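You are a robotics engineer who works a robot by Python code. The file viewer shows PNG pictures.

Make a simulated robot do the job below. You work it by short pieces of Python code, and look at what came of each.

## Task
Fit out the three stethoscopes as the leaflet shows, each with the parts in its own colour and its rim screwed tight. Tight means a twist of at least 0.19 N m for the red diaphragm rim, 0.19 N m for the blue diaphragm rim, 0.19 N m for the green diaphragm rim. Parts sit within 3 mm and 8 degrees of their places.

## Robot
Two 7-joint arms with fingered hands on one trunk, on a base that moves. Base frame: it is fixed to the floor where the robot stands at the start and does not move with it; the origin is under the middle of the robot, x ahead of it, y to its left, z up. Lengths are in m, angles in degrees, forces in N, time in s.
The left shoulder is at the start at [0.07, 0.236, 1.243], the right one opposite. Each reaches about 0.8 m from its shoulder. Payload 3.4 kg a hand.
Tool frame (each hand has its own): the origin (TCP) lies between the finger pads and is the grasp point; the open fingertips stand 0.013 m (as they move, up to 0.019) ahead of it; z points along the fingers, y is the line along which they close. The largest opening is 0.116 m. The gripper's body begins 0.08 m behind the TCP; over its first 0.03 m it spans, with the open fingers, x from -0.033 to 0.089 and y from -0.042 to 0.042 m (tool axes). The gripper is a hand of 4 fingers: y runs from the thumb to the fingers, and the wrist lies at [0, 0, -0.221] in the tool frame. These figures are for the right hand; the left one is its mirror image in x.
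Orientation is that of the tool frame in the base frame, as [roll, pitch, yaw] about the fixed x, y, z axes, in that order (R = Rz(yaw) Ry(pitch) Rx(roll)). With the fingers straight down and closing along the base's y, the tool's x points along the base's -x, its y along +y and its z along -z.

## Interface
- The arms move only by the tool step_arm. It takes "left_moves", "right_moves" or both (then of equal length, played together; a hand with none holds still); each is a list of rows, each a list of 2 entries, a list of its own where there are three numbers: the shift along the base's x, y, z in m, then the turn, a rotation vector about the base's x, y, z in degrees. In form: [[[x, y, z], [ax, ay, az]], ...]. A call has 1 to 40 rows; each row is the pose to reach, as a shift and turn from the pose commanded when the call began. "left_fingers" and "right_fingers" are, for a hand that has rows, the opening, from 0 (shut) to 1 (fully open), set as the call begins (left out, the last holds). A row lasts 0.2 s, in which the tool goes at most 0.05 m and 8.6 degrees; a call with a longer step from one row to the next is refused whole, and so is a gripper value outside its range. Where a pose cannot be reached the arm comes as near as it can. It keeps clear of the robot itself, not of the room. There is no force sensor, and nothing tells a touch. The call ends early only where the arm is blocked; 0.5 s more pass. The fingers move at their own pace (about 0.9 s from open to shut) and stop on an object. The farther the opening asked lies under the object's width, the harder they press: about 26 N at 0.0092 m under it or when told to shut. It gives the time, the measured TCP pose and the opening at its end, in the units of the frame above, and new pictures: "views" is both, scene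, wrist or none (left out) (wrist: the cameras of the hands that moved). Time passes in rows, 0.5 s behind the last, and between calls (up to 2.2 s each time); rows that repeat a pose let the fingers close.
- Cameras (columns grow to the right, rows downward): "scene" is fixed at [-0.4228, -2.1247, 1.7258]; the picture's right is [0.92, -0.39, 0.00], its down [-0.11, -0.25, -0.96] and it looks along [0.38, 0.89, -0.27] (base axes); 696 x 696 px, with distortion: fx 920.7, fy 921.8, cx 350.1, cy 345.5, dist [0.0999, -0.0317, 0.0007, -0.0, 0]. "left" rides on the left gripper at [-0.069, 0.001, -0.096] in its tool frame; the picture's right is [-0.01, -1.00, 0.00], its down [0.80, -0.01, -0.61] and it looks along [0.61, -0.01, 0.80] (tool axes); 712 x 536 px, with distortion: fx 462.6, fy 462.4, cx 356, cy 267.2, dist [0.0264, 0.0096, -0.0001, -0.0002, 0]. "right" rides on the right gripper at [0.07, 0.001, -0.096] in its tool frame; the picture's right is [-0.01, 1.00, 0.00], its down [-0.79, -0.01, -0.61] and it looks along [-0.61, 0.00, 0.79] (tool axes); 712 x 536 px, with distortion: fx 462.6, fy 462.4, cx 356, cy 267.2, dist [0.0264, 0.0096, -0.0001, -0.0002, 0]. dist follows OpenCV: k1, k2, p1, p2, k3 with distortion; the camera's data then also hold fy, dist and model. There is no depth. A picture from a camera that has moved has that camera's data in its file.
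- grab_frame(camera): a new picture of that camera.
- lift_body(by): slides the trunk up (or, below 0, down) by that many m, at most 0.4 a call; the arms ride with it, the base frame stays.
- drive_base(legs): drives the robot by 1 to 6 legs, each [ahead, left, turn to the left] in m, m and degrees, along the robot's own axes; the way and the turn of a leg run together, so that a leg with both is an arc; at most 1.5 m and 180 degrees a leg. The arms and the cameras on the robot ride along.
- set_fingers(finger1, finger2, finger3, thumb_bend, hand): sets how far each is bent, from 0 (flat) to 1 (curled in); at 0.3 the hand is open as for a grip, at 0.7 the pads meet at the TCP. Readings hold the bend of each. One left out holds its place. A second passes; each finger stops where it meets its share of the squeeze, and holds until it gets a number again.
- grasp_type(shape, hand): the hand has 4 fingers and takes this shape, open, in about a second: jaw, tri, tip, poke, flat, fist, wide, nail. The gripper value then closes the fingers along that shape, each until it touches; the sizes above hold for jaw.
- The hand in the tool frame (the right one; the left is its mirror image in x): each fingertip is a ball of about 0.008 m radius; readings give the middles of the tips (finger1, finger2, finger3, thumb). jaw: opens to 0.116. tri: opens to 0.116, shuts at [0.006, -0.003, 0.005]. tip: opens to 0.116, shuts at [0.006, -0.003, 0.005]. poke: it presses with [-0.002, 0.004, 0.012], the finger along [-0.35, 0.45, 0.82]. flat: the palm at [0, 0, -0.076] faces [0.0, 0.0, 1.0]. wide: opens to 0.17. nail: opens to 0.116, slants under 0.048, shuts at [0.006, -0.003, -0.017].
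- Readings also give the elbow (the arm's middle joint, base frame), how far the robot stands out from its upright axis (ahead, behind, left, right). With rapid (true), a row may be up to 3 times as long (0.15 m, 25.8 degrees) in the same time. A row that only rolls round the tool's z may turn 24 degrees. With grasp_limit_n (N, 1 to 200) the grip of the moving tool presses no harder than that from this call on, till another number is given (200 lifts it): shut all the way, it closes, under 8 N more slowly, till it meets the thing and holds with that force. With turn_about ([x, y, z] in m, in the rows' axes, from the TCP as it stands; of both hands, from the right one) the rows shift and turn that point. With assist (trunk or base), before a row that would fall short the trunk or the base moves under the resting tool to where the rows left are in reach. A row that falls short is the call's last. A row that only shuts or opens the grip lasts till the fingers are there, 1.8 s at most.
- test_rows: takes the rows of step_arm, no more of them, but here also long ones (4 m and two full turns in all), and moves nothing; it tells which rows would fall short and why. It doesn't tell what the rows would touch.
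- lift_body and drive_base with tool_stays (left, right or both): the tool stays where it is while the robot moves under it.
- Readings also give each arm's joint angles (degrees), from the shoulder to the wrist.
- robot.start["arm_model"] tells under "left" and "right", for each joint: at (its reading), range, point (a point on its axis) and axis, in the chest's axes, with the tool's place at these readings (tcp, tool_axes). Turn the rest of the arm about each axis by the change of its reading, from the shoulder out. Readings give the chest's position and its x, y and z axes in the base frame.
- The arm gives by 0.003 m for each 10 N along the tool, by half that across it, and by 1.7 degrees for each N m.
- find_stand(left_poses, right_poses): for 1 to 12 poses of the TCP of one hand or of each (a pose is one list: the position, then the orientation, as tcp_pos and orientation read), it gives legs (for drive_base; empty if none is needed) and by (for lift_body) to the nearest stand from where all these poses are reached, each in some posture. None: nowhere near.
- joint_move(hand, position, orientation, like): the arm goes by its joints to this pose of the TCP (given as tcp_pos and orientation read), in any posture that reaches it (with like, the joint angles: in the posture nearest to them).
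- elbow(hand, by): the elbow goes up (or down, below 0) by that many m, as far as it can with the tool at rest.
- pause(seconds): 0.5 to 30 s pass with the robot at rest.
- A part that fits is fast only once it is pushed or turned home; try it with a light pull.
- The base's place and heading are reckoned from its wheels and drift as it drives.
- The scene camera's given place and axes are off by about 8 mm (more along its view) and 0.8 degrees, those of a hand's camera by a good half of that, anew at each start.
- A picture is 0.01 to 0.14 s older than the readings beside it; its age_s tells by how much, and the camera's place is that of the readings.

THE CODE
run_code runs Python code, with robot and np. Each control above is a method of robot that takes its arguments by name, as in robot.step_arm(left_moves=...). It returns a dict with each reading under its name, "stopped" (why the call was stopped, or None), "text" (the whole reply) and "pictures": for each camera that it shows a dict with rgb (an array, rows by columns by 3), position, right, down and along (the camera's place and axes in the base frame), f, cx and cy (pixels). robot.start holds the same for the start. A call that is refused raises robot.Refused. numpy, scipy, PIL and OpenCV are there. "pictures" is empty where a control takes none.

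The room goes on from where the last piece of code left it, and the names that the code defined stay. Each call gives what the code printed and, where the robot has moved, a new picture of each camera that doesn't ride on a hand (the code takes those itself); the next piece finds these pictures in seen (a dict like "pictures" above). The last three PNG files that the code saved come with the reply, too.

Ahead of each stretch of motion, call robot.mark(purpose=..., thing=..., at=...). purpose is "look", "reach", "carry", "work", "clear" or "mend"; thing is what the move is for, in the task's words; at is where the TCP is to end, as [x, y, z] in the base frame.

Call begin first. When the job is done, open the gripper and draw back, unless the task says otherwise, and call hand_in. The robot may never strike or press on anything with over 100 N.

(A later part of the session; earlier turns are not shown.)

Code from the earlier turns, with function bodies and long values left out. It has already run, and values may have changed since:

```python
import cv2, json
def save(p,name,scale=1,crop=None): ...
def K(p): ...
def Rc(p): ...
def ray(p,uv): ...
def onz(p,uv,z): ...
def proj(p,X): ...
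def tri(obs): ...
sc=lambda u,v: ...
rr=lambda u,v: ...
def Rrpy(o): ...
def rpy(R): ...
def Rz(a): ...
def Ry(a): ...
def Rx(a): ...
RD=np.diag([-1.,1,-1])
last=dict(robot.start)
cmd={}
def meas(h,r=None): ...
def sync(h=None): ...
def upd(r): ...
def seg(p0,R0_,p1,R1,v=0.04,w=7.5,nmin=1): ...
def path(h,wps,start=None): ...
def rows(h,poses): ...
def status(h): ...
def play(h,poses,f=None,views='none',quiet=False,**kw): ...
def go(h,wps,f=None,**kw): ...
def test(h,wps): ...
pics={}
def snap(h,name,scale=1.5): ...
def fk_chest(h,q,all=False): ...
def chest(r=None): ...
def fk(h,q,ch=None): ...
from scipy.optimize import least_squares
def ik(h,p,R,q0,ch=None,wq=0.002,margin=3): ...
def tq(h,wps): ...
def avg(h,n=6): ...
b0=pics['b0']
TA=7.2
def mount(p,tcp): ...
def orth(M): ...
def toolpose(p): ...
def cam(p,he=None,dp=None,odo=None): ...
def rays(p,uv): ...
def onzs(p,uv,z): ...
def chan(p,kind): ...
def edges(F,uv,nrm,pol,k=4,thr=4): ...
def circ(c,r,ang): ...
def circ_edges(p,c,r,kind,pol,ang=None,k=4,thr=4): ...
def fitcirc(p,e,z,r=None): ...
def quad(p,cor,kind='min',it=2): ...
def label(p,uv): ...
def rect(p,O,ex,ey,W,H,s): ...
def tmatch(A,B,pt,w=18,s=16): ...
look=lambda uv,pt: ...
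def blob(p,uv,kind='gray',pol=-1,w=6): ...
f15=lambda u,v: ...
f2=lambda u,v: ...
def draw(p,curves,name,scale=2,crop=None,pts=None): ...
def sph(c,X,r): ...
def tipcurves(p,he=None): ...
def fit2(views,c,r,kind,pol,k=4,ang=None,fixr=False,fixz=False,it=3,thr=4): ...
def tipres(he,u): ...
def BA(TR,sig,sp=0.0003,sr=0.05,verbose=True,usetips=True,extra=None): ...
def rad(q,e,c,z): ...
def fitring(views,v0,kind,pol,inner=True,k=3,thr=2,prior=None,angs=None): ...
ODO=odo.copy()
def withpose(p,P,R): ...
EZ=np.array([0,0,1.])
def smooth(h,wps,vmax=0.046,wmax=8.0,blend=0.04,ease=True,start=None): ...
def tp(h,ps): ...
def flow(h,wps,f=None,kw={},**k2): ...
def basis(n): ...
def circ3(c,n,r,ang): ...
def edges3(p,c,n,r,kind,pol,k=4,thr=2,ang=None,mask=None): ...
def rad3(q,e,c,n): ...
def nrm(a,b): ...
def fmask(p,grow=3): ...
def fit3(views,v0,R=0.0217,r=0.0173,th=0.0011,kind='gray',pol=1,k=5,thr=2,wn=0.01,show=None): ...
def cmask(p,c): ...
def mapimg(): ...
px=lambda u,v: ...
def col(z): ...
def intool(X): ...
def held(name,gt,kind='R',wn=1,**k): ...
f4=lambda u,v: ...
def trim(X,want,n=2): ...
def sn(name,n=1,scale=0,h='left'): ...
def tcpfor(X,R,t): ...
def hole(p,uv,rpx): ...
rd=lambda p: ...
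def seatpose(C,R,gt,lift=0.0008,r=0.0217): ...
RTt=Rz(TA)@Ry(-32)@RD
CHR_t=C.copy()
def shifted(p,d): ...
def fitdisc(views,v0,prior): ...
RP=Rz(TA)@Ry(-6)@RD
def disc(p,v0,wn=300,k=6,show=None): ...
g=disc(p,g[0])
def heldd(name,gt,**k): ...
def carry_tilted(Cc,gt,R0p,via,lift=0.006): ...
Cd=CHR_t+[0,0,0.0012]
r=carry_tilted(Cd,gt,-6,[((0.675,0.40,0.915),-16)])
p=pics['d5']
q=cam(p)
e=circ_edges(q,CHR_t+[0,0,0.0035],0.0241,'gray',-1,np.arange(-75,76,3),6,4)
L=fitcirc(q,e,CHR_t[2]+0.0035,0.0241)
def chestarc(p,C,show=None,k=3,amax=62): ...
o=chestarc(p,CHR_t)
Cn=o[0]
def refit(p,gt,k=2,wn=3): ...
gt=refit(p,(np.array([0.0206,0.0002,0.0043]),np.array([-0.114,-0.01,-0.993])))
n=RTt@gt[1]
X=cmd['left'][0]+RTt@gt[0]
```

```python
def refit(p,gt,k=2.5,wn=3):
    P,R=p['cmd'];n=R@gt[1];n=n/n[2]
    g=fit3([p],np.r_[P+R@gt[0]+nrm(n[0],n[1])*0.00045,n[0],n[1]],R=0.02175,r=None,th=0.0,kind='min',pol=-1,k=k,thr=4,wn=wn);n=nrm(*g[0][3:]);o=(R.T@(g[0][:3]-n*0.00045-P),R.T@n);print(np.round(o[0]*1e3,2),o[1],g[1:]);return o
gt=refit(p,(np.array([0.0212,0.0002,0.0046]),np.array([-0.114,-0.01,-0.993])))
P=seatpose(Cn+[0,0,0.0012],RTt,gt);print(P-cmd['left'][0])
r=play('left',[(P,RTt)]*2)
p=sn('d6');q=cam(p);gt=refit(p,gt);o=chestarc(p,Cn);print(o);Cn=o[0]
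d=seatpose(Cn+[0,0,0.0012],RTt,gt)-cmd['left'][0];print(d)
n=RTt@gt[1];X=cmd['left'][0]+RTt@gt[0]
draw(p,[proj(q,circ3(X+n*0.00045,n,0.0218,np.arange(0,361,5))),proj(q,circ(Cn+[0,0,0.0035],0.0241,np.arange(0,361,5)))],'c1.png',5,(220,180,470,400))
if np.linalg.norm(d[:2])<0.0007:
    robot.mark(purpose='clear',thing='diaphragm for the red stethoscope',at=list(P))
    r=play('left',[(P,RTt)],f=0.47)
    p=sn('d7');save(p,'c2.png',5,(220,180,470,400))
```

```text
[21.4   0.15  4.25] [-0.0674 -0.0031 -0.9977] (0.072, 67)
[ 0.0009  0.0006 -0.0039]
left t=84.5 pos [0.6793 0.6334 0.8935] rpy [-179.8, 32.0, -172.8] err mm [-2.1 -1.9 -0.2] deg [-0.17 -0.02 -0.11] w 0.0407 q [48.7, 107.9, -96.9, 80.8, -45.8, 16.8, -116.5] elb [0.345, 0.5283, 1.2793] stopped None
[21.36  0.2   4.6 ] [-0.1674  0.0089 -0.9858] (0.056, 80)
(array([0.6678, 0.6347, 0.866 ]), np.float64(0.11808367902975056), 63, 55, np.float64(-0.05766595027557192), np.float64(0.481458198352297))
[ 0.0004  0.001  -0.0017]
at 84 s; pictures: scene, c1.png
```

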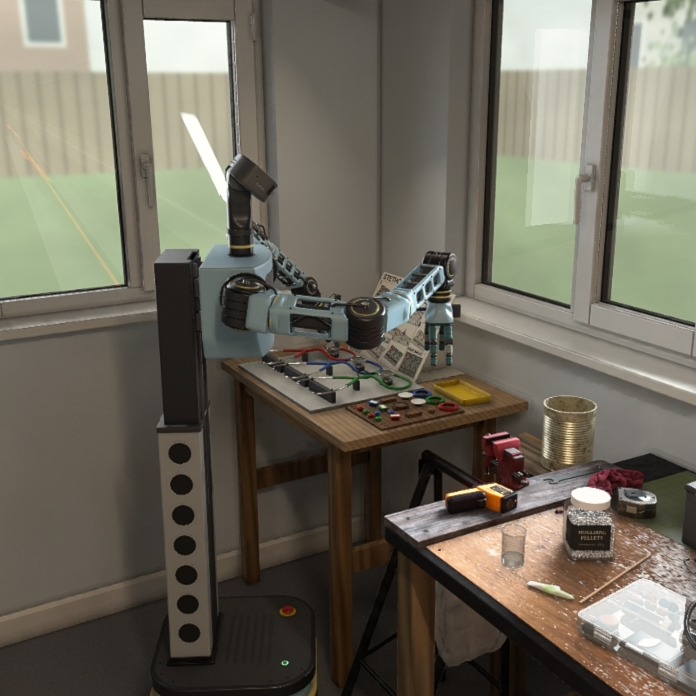

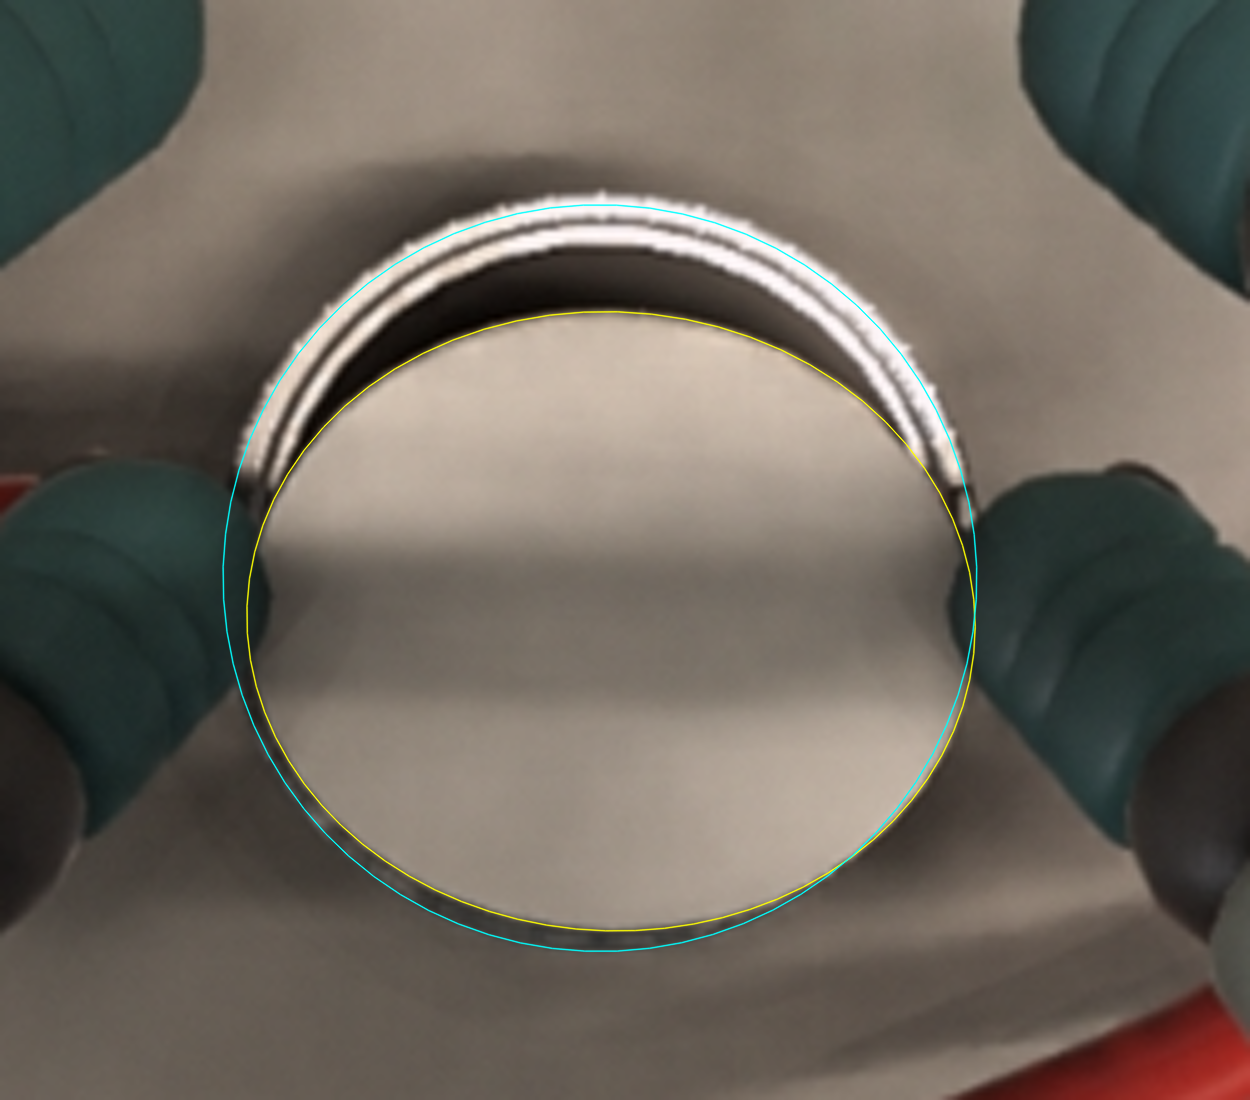

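```python
def chestarc(p,C,k=3,amax=62):
    q=cam(p);c=np.array(C,float)
    for it in range(3):
        ang=np.arange(-amax,amax+1,2)+TA
        e1=circ_edges(q,c+[0,0,0.0011],0.02135,'gray',1,ang,k,8);e2=circ_edges(q,c+[0,0,0.0035],0.0242,'gray',-1,ang,k,5)
        f=lambda u:np.r_[rad(q,e1,u,c[2]+0.0011)-0.02135,rad(q,e2,u,c[2]+0.0035)-0.0242]*1000
        s=least_squares(f,c[:2],loss='cauchy',f_scale=0.2,x_scale=1e-3);c[:2]=s.x;k=2
    return c,np.round([np.median(np.abs(s.fun)),len(e1),len(e2),np.median(s.fun[:len(e1)]),np.median(s.fun[len(e1):])],2)
o=chestarc(p,Cn);print(o);Cn=o[0]
P=seatpose(Cn+[0,0,0.0012],RTt,gt,0.0015);print(P-cmd['left'][0])
r=play('left',[(P,RTt)]*2)
p=sn('d6');q=cam(p);gt=refit(p,gt);o=chestarc(p,Cn);print(o);Cn=o[0]
d=seatpose(Cn+[0,0,0.0012],RTt,gt)-cmd['left'][0];print(d)
n=RTt@gt[1];X=cmd['left'][0]+RTt@gt[0]
draw(p,[proj(q,circ3(X+n*0.00045,n,0.0218,np.arange(0,361,5))),proj(q,circ(Cn+[0,0,0.0035],0.0241,np.arange(0,361,5)))],'c1.png',5,(220,180,470,400))
if np.linalg.norm(d[:2])<0.0007:
    robot.mark(purpose='clear',thing='diaphragm for the red stethoscope',at=list(P))
    r=play('left',[(P,RTt)],f=0.47)
    p=sn('d7');save(p,'c2.png',5,(220,180,470,400))
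```

```text
(array([0.6682, 0.6347, 0.866 ]), array([ 0.06, 63.  , 63.  , -0.04,  0.04]))
[ 0.0008  0.0011 -0.001 ]
left t=85.3 pos [0.6797 0.6365 0.8926] rpy [-179.8, 32.0, -172.8] err mm [-2.6  0.2 -0.1] deg [-0.17 -0.02 -0.11] w 0.0406 q [49.1, 107.6, -97.2, 80.2, -45.4, 17.1, -117.1] elb [0.3452, 0.5282, 1.2766] stopped None
[22.47  0.16  5.43] [-0.1649 -0.0018 -0.9863] (0.052, 73)
(array([0.6685, 0.6342, 0.866 ]), array([ 0.06, 63.  , 63.  ,  0.04, -0.05]))
[ 0.0008 -0.0005  0.0006]
at 85 s; pictures: scene, c1.png
```

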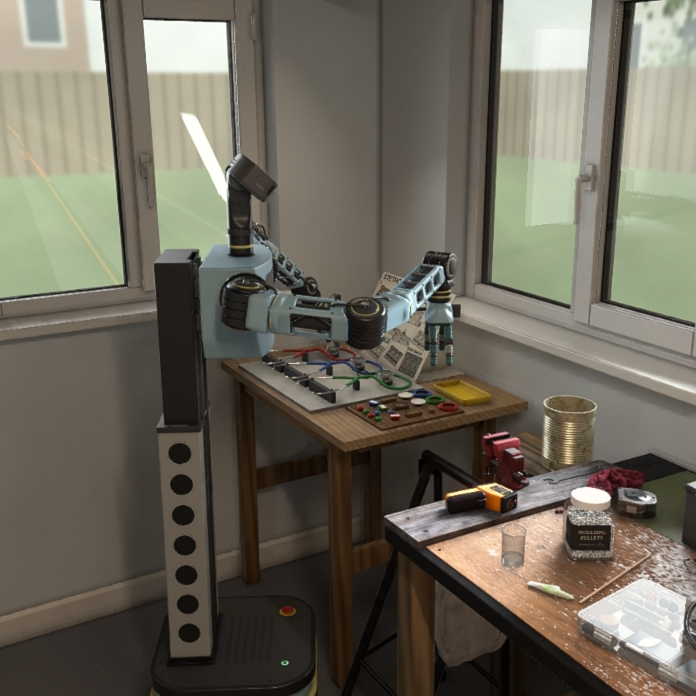

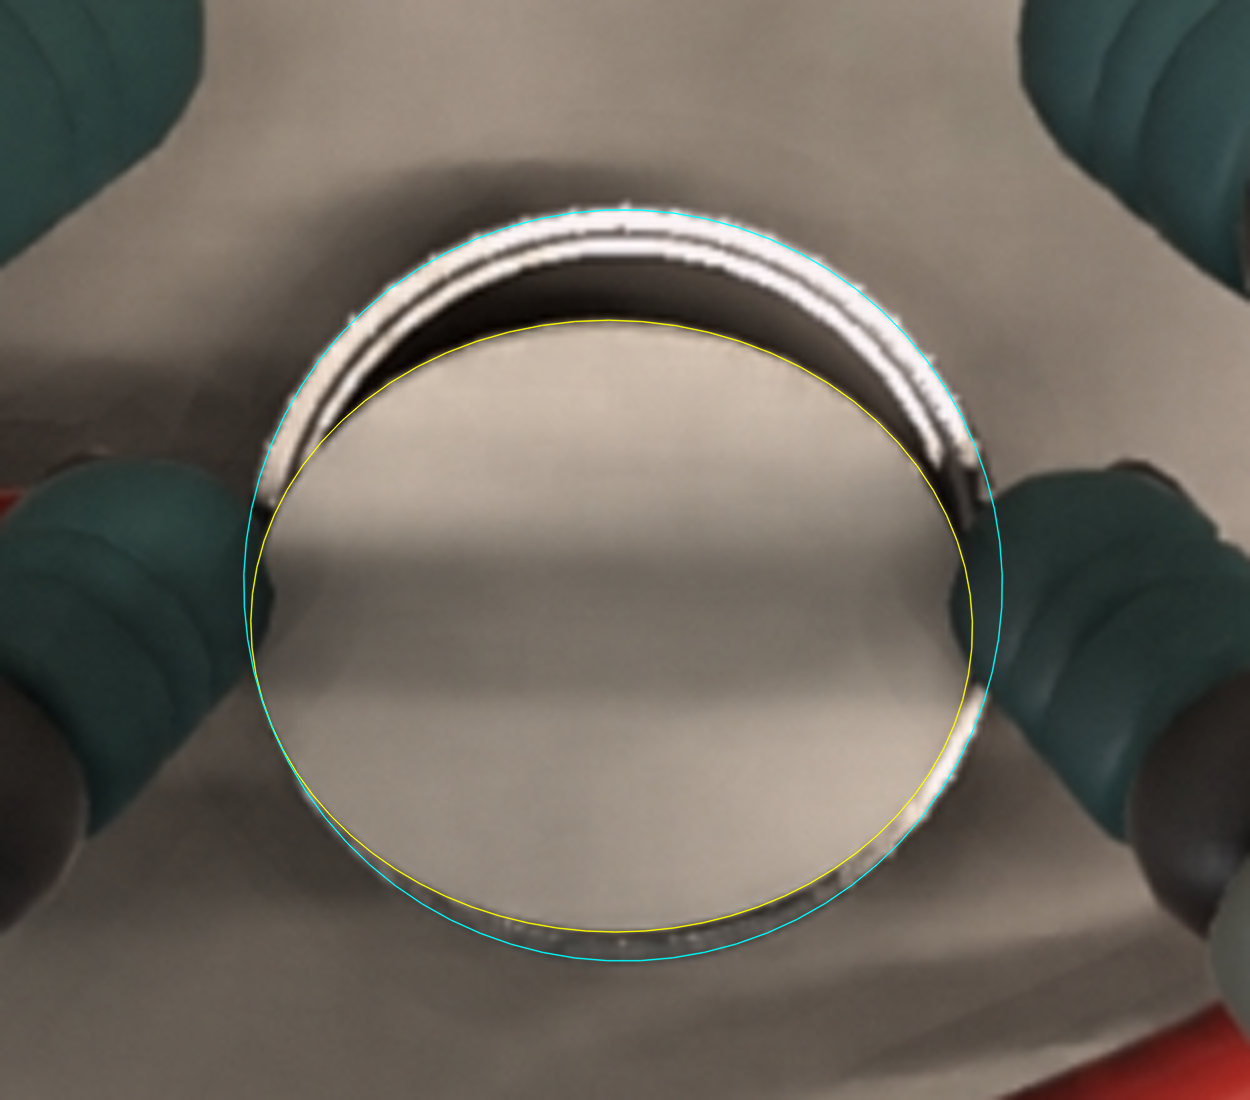

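```python
robot.mark(purpose='clear',thing='diaphragm for the red stethoscope',at=list(P))
r=play('left',[cmd['left']],f=0.47)
p=sn('d7');save(p,'c2.png',5,(220,180,470,400))
g=disc(p,np.r_[Cn+[0,0,0.0017],0,0],k=2.5,wn=3);print(g,Cn)
```

```text
left t=86.2 pos [0.6797 0.6366 0.8926] rpy [-179.8, 32.0, -172.8] err mm [-2.6  0.3 -0.1] deg [-0.17 -0.02 -0.11] w 0.0543 q [49.1, 107.6, -97.2, 80.2, -45.4, 17.1, -117.1] elb [0.3452, 0.5282, 1.2766] stopped None
(array([ 0.6678,  0.634 ,  0.8681, -0.0208,  0.0036]), 0.028, 87) [0.6685 0.6342 0.866 ]
at 86 s; pictures: scene, c2.png
```

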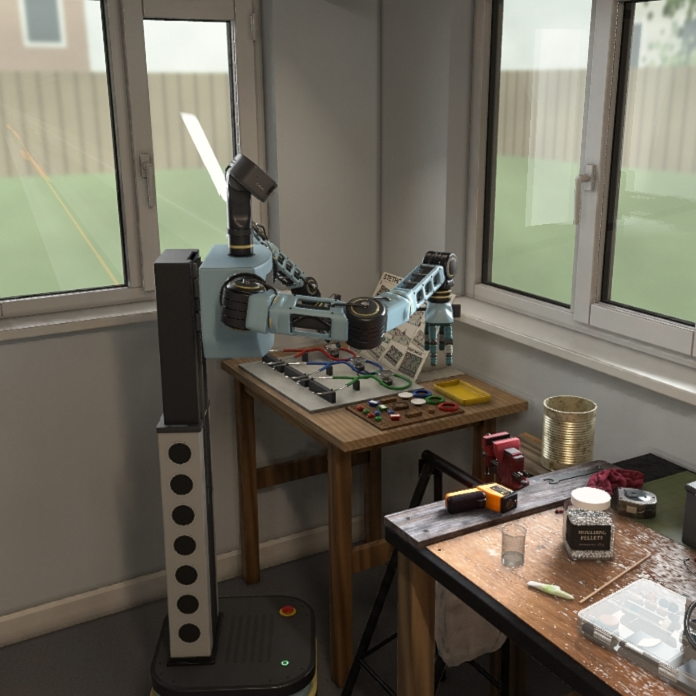

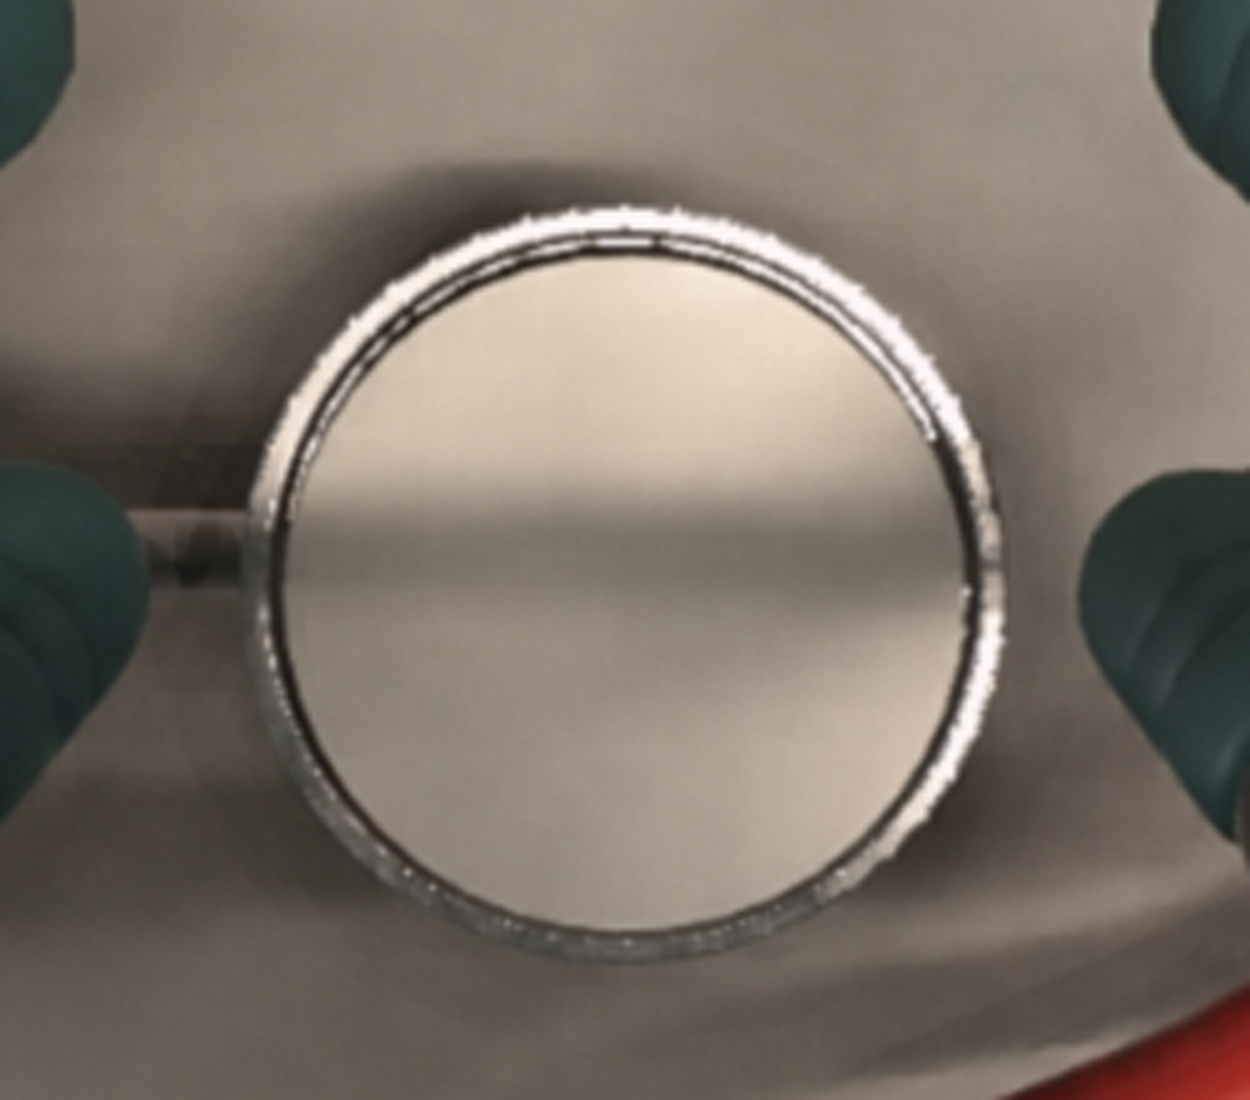

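```python
q=cam(b0)
for n,u,kind in [('b',(546,210),'blue'),('g',(725,212),'green'),('r',(903,213),'red')]:
    c=onz(q,np.array(u)/2,0.838)
    ei=circ_edges(q,c,0.0187,kind,1,None,4,3);eo=circ_edges(q,c,0.0275,kind,-1,np.arange(-80,81,4),4,3)
    print(n,fitcirc(q,ei,0.838),fitcirc(q,eo,0.838))
q1=cam(pics['a1'],odo=ODO)
for n,u,kind in [('b',(851,231),'blue'),('g',(943,216),'green')]:
    c=onz(q1,np.array(u)/1.5,0.838); print(n,c)
im=np.hstack([cv2.resize(pics['a1']['rgb'][105:185,530:712],None,fx=6,fy=6,interpolation=cv2.INTER_CUBIC)])
save(im,'c1.png')
RM={'r':np.array([0.7855,0.0395,0.836])}
for dz in (0,-0.04,-0.08):
    c,C=chest();ch=(c+[0,0,dz],C)
    for y in (0,90,-90):
        for z in (0.842,0.90):
            qq,e=ik('left',np.array([0.7855,0.0395,z]),Rz(TA+y)@RD,[50,15,-55,40,-135,85,-40+y],ch);print(dz,y,z,round(e,1),np.round(qq))
```

```text
b (array([0.7638, 0.1707, 0.838 ]), np.float64(0.01886486435585591), np.float64(0.0578833860736018)) (array([0.7636, 0.1706, 0.838 ]), np.float64(0.027863541648561217), np.float64(0.06520796649409077))
g (array([0.772 , 0.1051, 0.838 ]), np.float64(0.018888899890527396), np.float64(0.05958300654198938)) (array([0.7719, 0.1051, 0.838 ]), np.float64(0.027673831021401796), np.float64(0.04957030929490444))
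r (array([0.7803, 0.0395, 0.838 ]), np.float64(0.018961149884485915), np.float64(0.08955864437285715)) (array([0.78  , 0.0397, 0.838 ]), np.float64(0.027794843179887417), np.float64(0.0582940366536458))
b [0.7614 0.172  0.838 ]
g [0.7717 0.1059 0.838 ]
0 0 0.842 0.0 [  61.   10.  -51.   31. -132.   81.  -47.]
0 0 0.9 0.0 [  62.   15.  -49.   45. -132.   91.  -43.]
0 90 0.842 0.0 [  61.   10.  -51.   31. -132.   81.   43.]
0 90 0.9 0.0 [  62.   15.  -48.   45. -133.   92.   47.]
0 -90 0.842 0.0 [  61.   10.  -51.   31. -132.   81. -137.]
0 -90 0.9 0.0 [  62.   15.  -48.   45. -132.   91. -133.]
-0.04 0 0.842 0.0 [  62.   14.  -50.   42. -132.   88.  -44.]
-0.04 0 0.9 0.0 [  63.   16.  -46.   50. -133.   97.  -42.]
-0.04 90 0.842 0.0 [  62.   14.  -50.   42. -132.   88.   46.]
-0.04 90 0.9 0.0 [  63.   16.  -45.   50. -133.   98.   48.]
-0.04 -90 0.842 0.0 [  62.   14.  -50.   42. -132.   88. -134.]
-0.04 -90 0.9 0.0 [  64.   16.  -46.   49. -132.   97. -131.]
-0.08 0 0.842 0.0 [  63.   15.  -47.   48. -133.   95.  -42.]
-0.08 0 0.9 0.0 [  66.   16.  -43.   52. -134.  103.  -41.]
-0.08 90 0.842 0.0 [  62.   15.  -47.   48. -133.   95.   48.]
-0.08 90 0.9 0.0 [  66.   16.  -44.   52. -133.  103.   49.]
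-0.08 -90 0.842 0.0 [  63.   15.  -47.   48. -133.   95. -132.]
-0.08 -90 0.9 0.0 [  66.   16.  -44.   52. -133.  103. -131.]
at 86 s; pictures: c1.png
```

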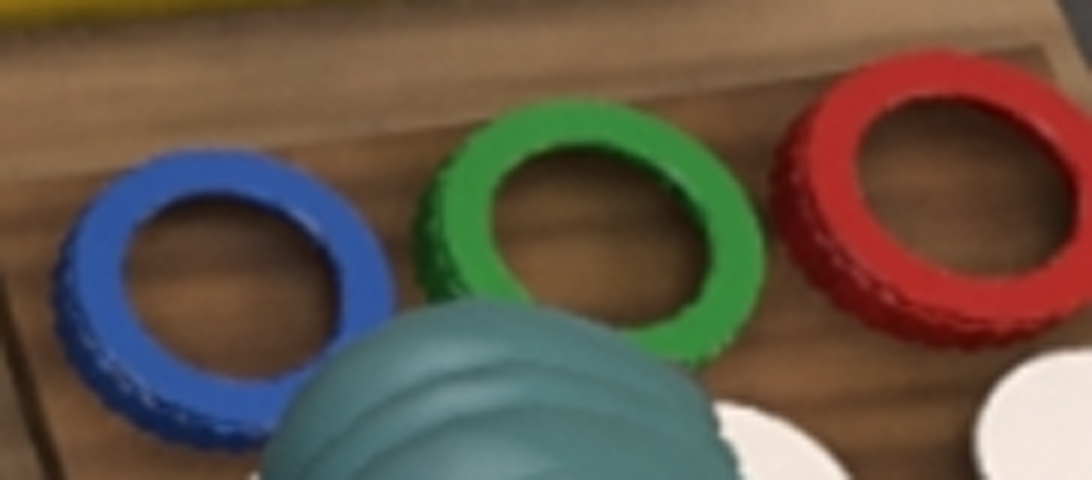

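```python
Ry_=lambda yaw,pit=0:Rz(TA+yaw)@Ry(pit)@RD
R90=Ry_(90)
c=np.array([0.784,0.039,0.836])
robot.mark(purpose='reach',thing='red diaphragm rim',at=list(c+[0,0,0.006]))
P=cmd['left'][0]
w=[(P+[0,-0.015,0.035],Ry_(5,-26)),((0.72,0.33,0.93),Ry_(50,-8)),(c+[-0.006,0.025,0.06],Ry_(88)),(c+[0,0,0.024],R90)]
ps=smooth('left',w);ps.append(ps[-1]);t=tp('left',ps);print(t,len(ps))
if t.startswith('every'):
    play('left',ps,f=0.49);p=sn('e1');save(p,'c1.png',4,(190,130,500,380))
```

```text
every row is in reach 17
left t=90.8 pos [0.7811 0.0386 0.8605] rpy [-179.9, -0.2, -83.0] err mm [-2.9 -0.4  0.5] deg [-0.19 -0.12 -0.2 ] w 0.0567 q [56.7, 12.3, -42.6, 43.3, -139.4, 88.3, 45.2] elb [0.5267, 0.2115, 1.1139] stopped None
at 91 s; pictures: scene, c1.png
```

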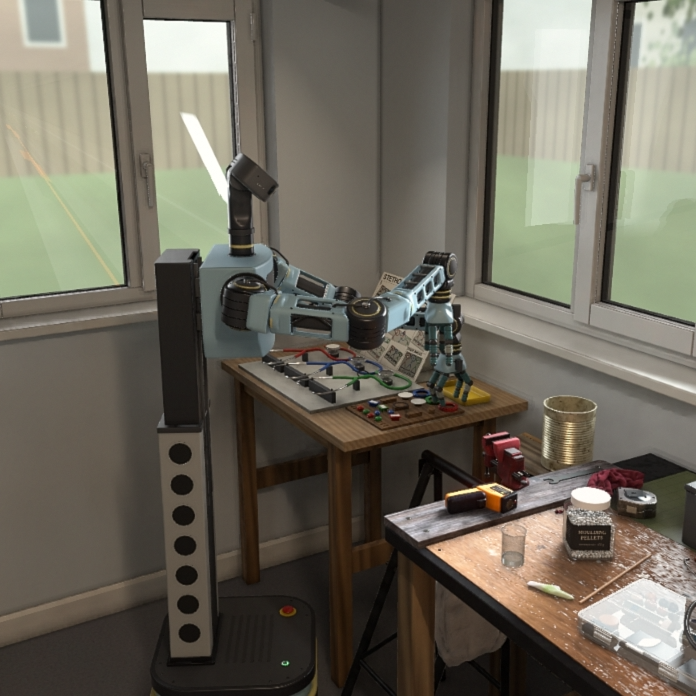

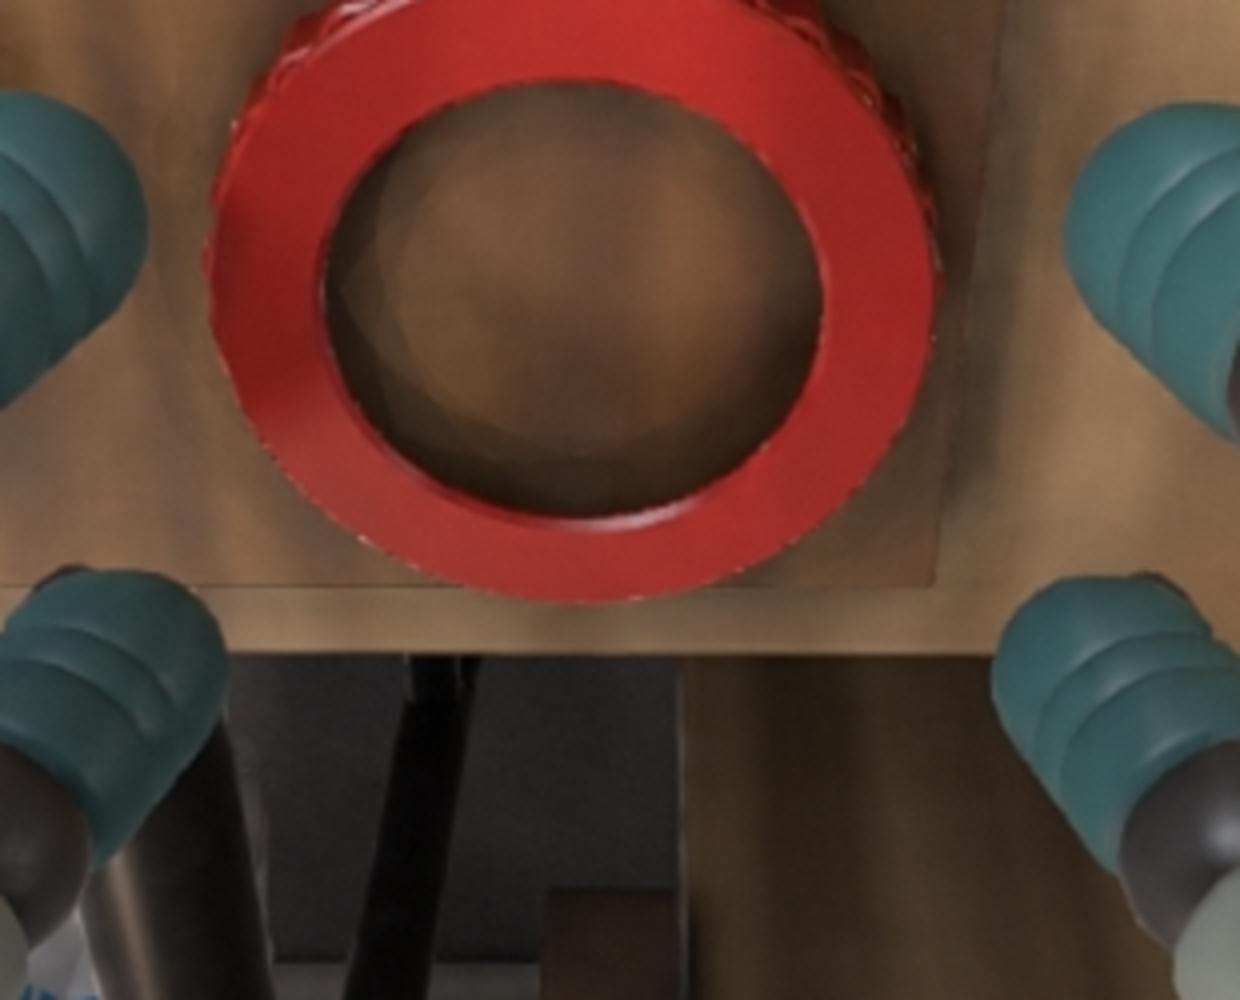

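```python
def redness(p,col):
    im=p['rgb'].astype(float);s=im.sum(2)+30
    return {'r':(im[...,0]-im[...,1]),'g':(im[...,1]-im[...,0])+0.0,'b':(im[...,2]-im[...,0])}[col]/s*300
_chan=chan
def chan(p,kind):
    if kind in 'rgb' and len(kind)==1: return redness(p,kind)
    return _chan(p,kind)
def camaz(p,c): d=cam(p)['position']-c; return np.degrees(np.arctan2(d[1],d[0]))
def fitrim(p,v0,col,k=6,wn=300,Ri=0.0189,Ro=0.0277,show=None,thf=0.0015):
    q=cam(p);v=np.array(v0,float);m=fmask(p)
    for it in range(4):
        n=nrm(*v[3:5]);a,b=basis(n);d=q['position']-v[:3];az=np.degrees(np.arctan2(d@b,d@a))
        ei=edges3(q,v[:3],n,Ri,col,1,k,3,mask=m);eo=edges3(q,v[:3],n,Ro,col,-1,k,3,ang=az+180+np.arange(-75,76,3.),mask=m)
        def f(u):
            n=nrm(*u[3:5])
            return np.r_[(np.maximum(rad3(q,ei,u[:3],n),rad3(q,ei,u[:3]-n*thf,n))-Ri)*1000,(rad3(q,eo,u[:3],n)-Ro)*1000,(u[3:5]-v0[3:5])*wn]
        s=least_squares(f,v,loss='soft_l1',f_scale=0.1,x_scale=[1e-3]*3+[.05,.05]);v=s.x;k=max(2.5,k*.6)
    if show:
        uv=proj(q,v[:3])[0].astype(int);n=nrm(*v[3:5]);A=np.arange(0,361,5)
        draw(p,[proj(q,circ3(v[:3],n,Ri,A)),proj(q,circ3(v[:3],n,Ro,A)),proj(q,circ3(v[:3]-n*0.009,n,Ro+0.0003,A))],show,4,(max(0,uv[0]-160),max(0,uv[1]-135),uv[0]+160,uv[1]+120))
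    return v,np.round([np.median(np.abs(s.fun)),len(ei),len(eo),np.median(s.fun[:len(ei)]),np.median(s.fun[len(ei):-2])],3)
g=fitrim(p,np.r_[c,0,0],'r',k=10,show='c1.png');print(g,intool(g[0]))
q=cam(p);az=camaz(p,g[0][:3])
for h in (0.008,0.009,0.01):
    e=circ_edges(q,g[0][:3]-[0,0,h],0.028,'r',-1,az+np.arange(-50,51,1.5),6,2);rr_=rad(q,e,g[0],g[0][2]-h);print(h,np.percentile(rr_,[10,50,90]))
e=circ_edges(q,g[0][:3]-[0,0,0.003],0.028,'r',-1,az+np.r_[np.arange(70,90,.5),-np.arange(70,90,.5)],4,2);print(np.percentile(np.min([rad(q,e,g[0],g[0][2]-h) for h in np.arange(0,0.0091,0.001)],0),[10,50,90]))
print(onz(q,(190+932/4,130+586/4),0.8283),onz(cam(b0),(990/2,132/2),0.8313))
```

```text
(array([ 0.7807,  0.0398,  0.8359, -0.0001, -0.    ]), array([ 0.151, 86.   , 51.   ,  0.098, -0.13 ])) [-0.0012  0.0032  0.0241]
0.008 [0.0278 0.0281 0.0285]
0.009 [0.0275 0.0279 0.0282]
0.01 [0.0272 0.0276 0.028 ]
[0.0271 0.0277 0.0281]
[0.816  0.0122 0.8283] [0.8143 0.0107 0.8313]
at 91 s; pictures: c1.png
```

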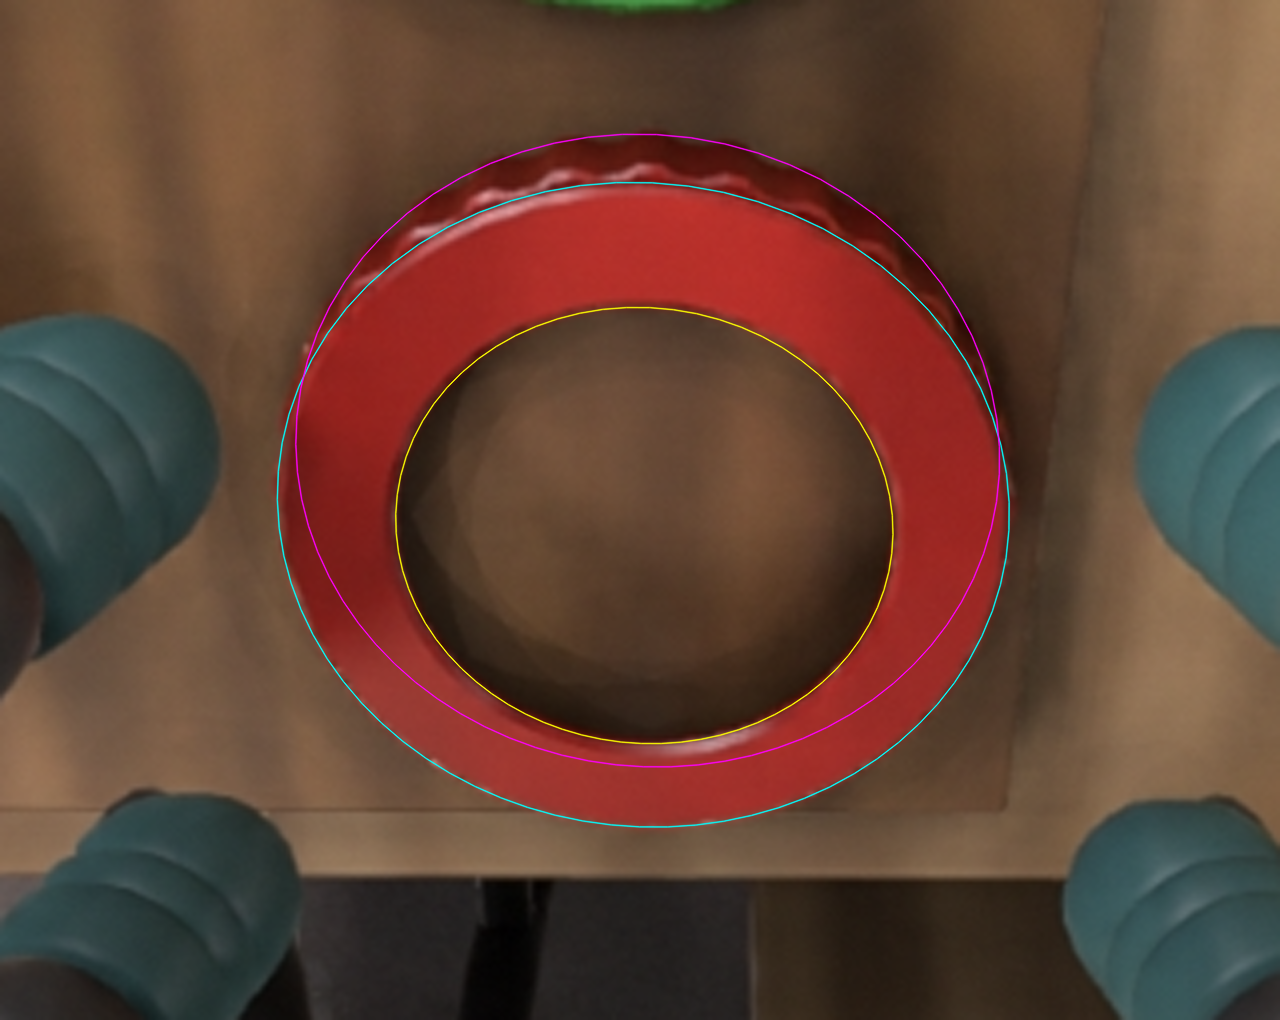

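```python
RIMK=dict(Ri=0.019,Ro=0.0275)
g=fitrim(p,g[0],'r',k=3,**RIMK);print(g)
P=g[0][:3]+[0,0,0.0052]
r=play('left',[(P+[0,0,0.009],R90),(P+[0,0,0.003],R90),(P,R90),(P,R90)]);print(r['left_fingertips'])
p=sn('e2');g=fitrim(p,g[0],'r',k=5,show='c1.png',**RIMK);print(g,intool(g[0]))
q=cam(p);az=camaz(p,g[0][:3])
for h in (0.008,0.009,0.01):
    e=circ_edges(q,g[0][:3]-[0,0,h],0.028,'r',-1,az+np.arange(-30,31,1),6,2);rr_=rad(q,e,g[0],g[0][2]-h);print(h,np.percentile(rr_,[10,50,90]))
```

```text
(array([ 0.7807,  0.0397,  0.8359, -0.0001,  0.    ]), array([ 0.125, 81.   , 51.   ,  0.021, -0.045]))
left t=91.9 pos [0.7784 0.0392 0.8418] rpy [-179.9, -0.2, -83.0] err mm [-2.3 -0.5  0.7] deg [-0.19 -0.12 -0.2 ] w 0.0567 q [55.5, 11.9, -43.1, 41.8, -139.5, 85.8, 44.8] elb [0.5254, 0.2121, 1.1096] stopped None
[[-0.0192, 0.0376, 0.005], [0.0198, 0.0363, 0.0053], [0.019, -0.0362, 0.0048], [-0.019, -0.0377, 0.0043]]
(array([ 0.7812,  0.0388,  0.8359, -0.0001, -0.    ]), array([ 0.158, 69.   , 51.   ,  0.009, -0.055])) [ 0.001  -0.0004  0.0053]
0.008 [0.0279 0.0282 0.0286]
0.009 [0.0276 0.0279 0.0283]
0.01 [0.0272 0.0276 0.0279]
at 92 s; pictures: scene, c1.png
```

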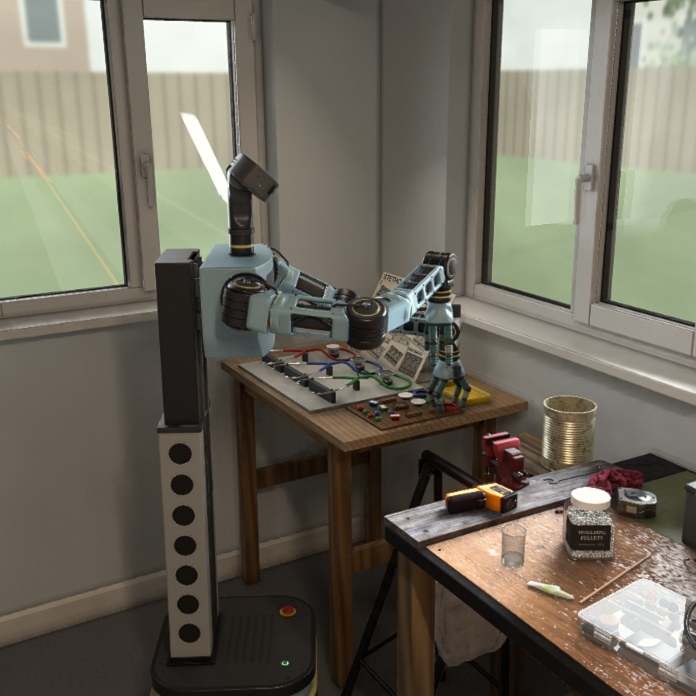

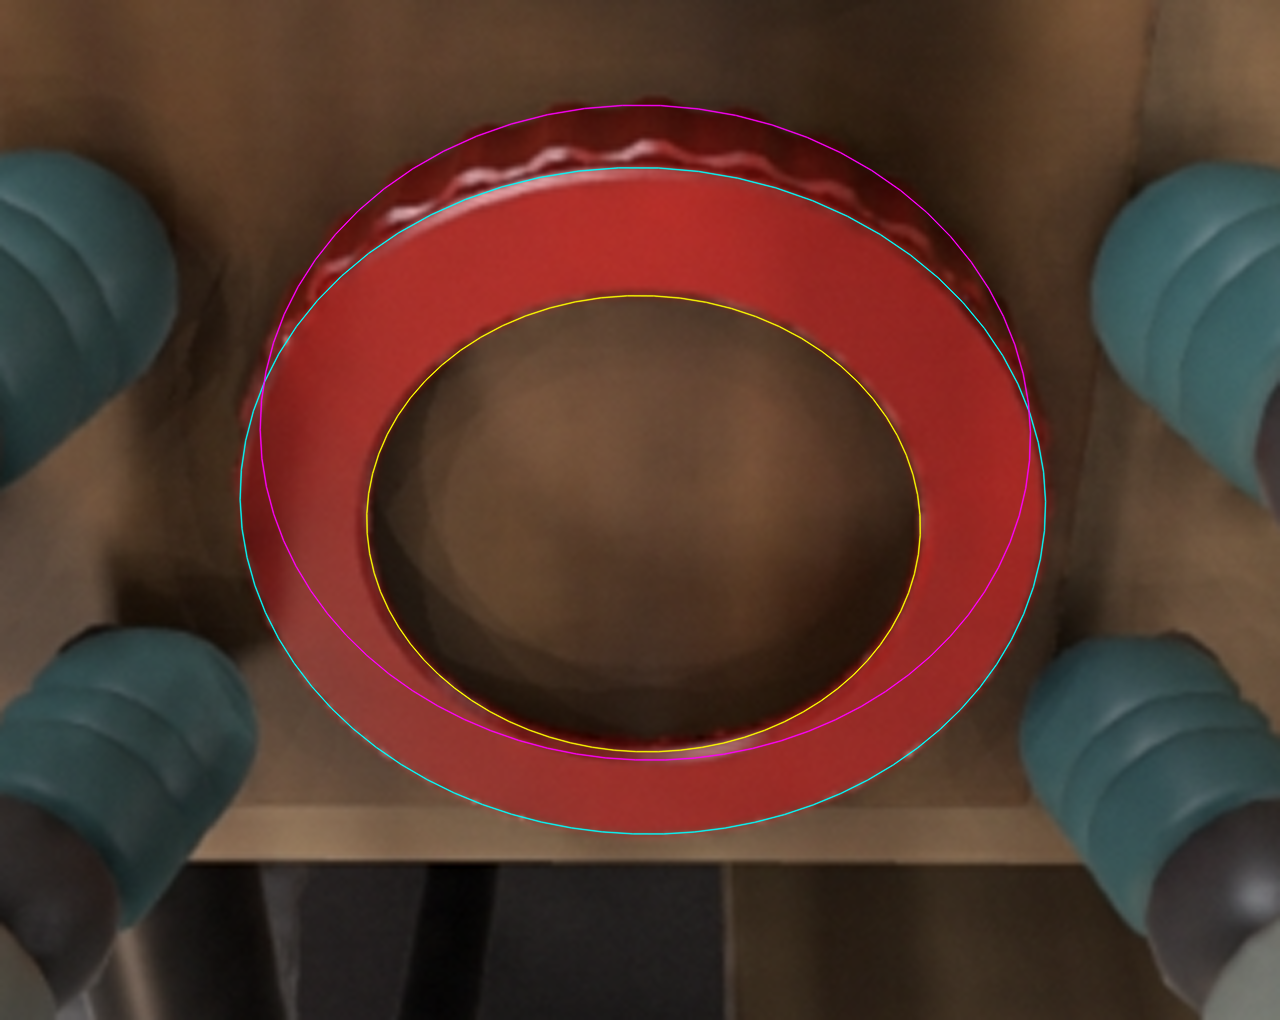

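```python
P=g[0][:3]+[0,0,0.0042]
r=play('left',[(P,R90)]*2,quiet=True)
r=play('left',[(P,R90)],f=0.33,grasp_limit_n=5);print(r['left_fingertips'])
def heldr(name,gt,col,k=4,wn=1,show=None):
    p=sn(name);P,R=cmd['left'];n=R@gt[1];n=n/n[2]
    g=fitrim(p,np.r_[P+R@gt[0],n[0],n[1]],col,k=k,wn=wn,show=show,**RIMK);o=(intool(g[0]),R.T@nrm(*g[0][3:]))
    print(name,'t',last['time_s'],'in tool mm',np.round(o[0]*1e3,2),'n',np.round(o[1],3),g[1]);return o
gt=heldr('e3',(np.array([0,0,0.0042]),np.array([0,0,-1.])),'r')
robot.mark(purpose='carry',thing='red diaphragm rim',at=[0.668,0.634,0.88])
r=play('left',[(P+[0,0,z],R90) for z in (0.003,0.007,0.012)]); print(r['left_fingertips'])
gt=heldr('e4',gt,'r',show='c1.png')
```

```text
left t=93.8 pos [0.7791 0.0388 0.8416] rpy [-179.9, -0.2, -83.0] err mm [-2.1  0.   1.5] deg [-0.19 -0.12 -0.2 ] w 0.0418 q [55.7, 11.6, -43.2, 41.1, -139.6, 85.6, 44.7] elb [0.5241, 0.2099, 1.1062] stopped None
[[-0.0189, 0.029, 0.0036], [0.0188, 0.0278, 0.004], [0.0187, -0.0279, 0.0035], [-0.0188, -0.0283, 0.0036]]
e3 t 93.8 in tool mm [0.15 0.19 5.61] n [-0.01  -0.007 -1.   ] [ 0.122 72.    38.     0.055 -0.04 ]
left t=95.0 pos [0.7779 0.0399 0.8523] rpy [-179.8, -0.2, -83.0] err mm [-3.3  1.1  0.2] deg [-0.17 -0.22 -0.2 ] w 0.0417 q [55.6, 12.7, -43.1, 44.1, -139.2, 87.6, 45.6] elb [0.5264, 0.2118, 1.1095] stopped None
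[[-0.0189, 0.029, 0.0036], [0.0188, 0.0278, 0.004], [0.0187, -0.0279, 0.0035], [-0.0188, -0.0283, 0.0036]]
e4 t 95.0 in tool mm [-0.22  0.33  4.66] n [-0.019  0.01  -1.   ] [ 0.12  70.    36.     0.083 -0.106]
at 95 s; pictures: scene, c1.png
```

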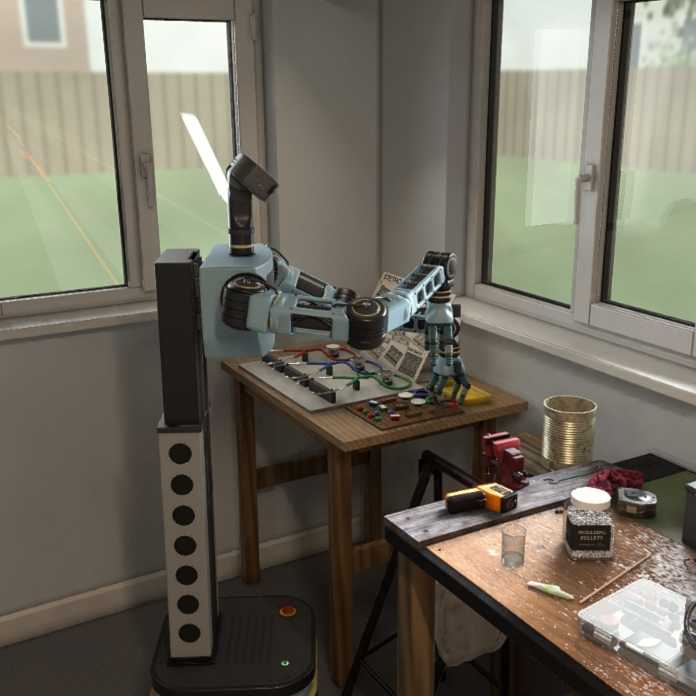

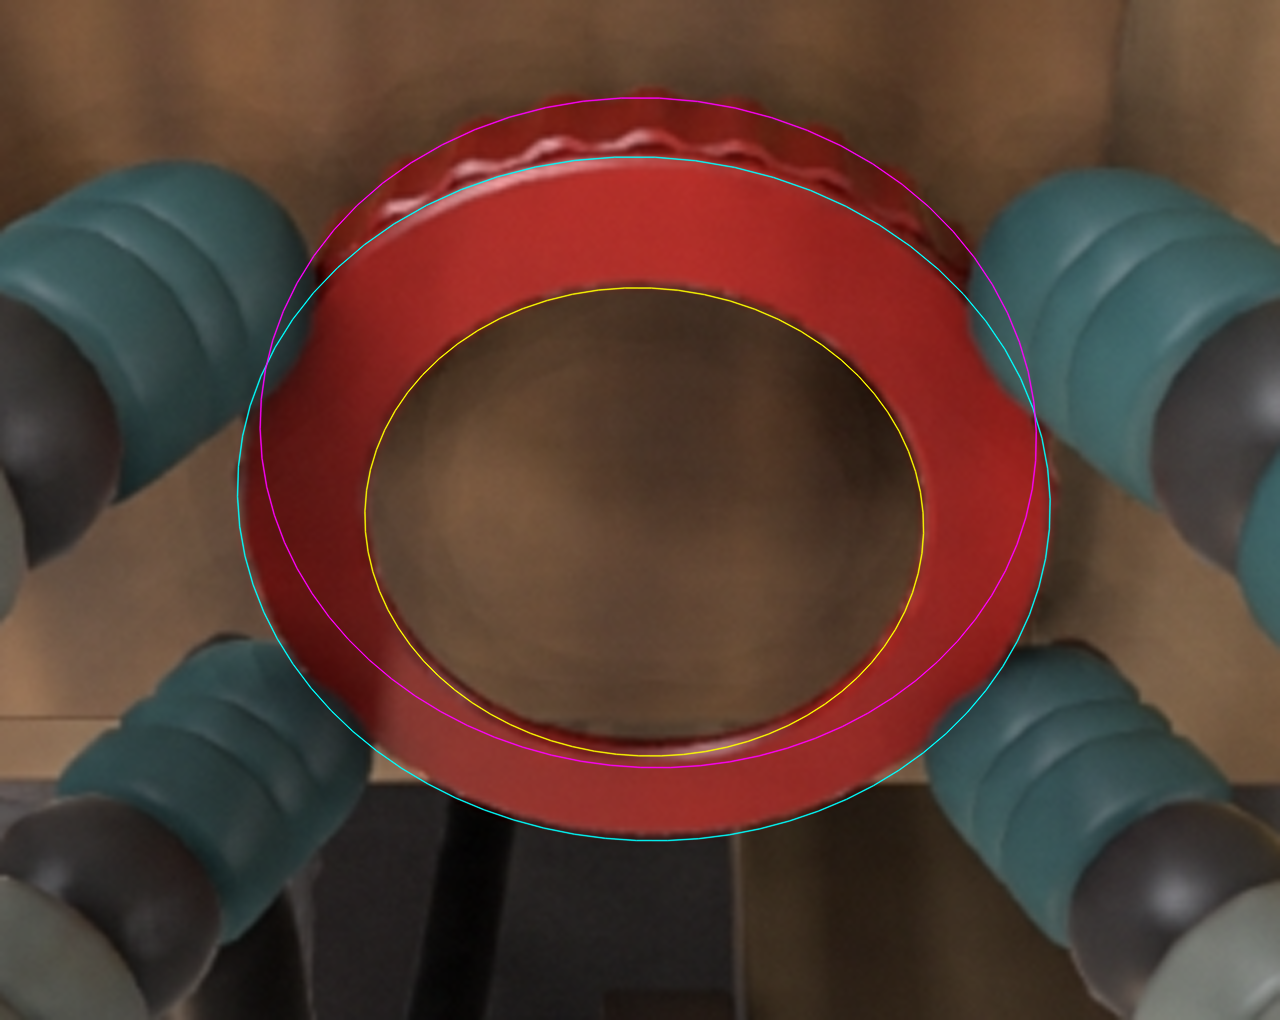

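```python
def ringpx(p,gt,col):
    P,R=p['cmd'];q=cam(p);n=R@gt[1];e=edges3(q,P+R@gt[0],n,0.019,col,1,4,3);(x,y),(w,h),a=cv2.fitEllipse(e.astype(np.float32));return np.round([x,y,w,h],2)
r=play('left',[(P+[0,0,z],R90) for z in (0.013,0.015,0.017,0.02)]); print(r['left_fingertips'])
gt=heldr('e5',gt,'r')
for k in ('e2','e3','e4','e5'): print(k,ringpx(pics[k],gt,'r'))
ims=[cv2.resize(pics[k]['rgb'][130:350,170:520],None,fx=2.3,fy=2.3,interpolation=cv2.INTER_CUBIC) for k in ('e2','e3','e4','e5')]
save(np.vstack([np.hstack(ims[:2]),np.hstack(ims[2:])]),'c1.png')
```

```text
left t=96.1 pos [0.7795 0.0399 0.8606] rpy [-179.9, -0.2, -83.0] err mm [-1.7  1.1  0.5] deg [-0.19 -0.12 -0.2 ] w 0.0413 q [55.8, 13.3, -43.0, 45.6, -138.9, 88.9, 46.0] elb [0.5266, 0.2156, 1.1094] stopped None
[[-0.0189, 0.029, 0.0036], [0.0188, 0.0278, 0.004], [0.0187, -0.0279, 0.0035], [-0.0188, -0.0283, 0.0036]]
e5 t 96.1 in tool mm [-0.8   0.22  3.89] n [-0.011  0.003 -1.   ] [ 0.08  71.    34.     0.033 -0.088]
e2 [342.76 243.24 111.74 138.36]
e3 [340.96 241.86 116.79 136.02]
e4 [340.88 241.45 114.65 138.41]
e5 [340.97 241.44 115.27 139.  ]
at 96 s; pictures: scene, c1.png
```

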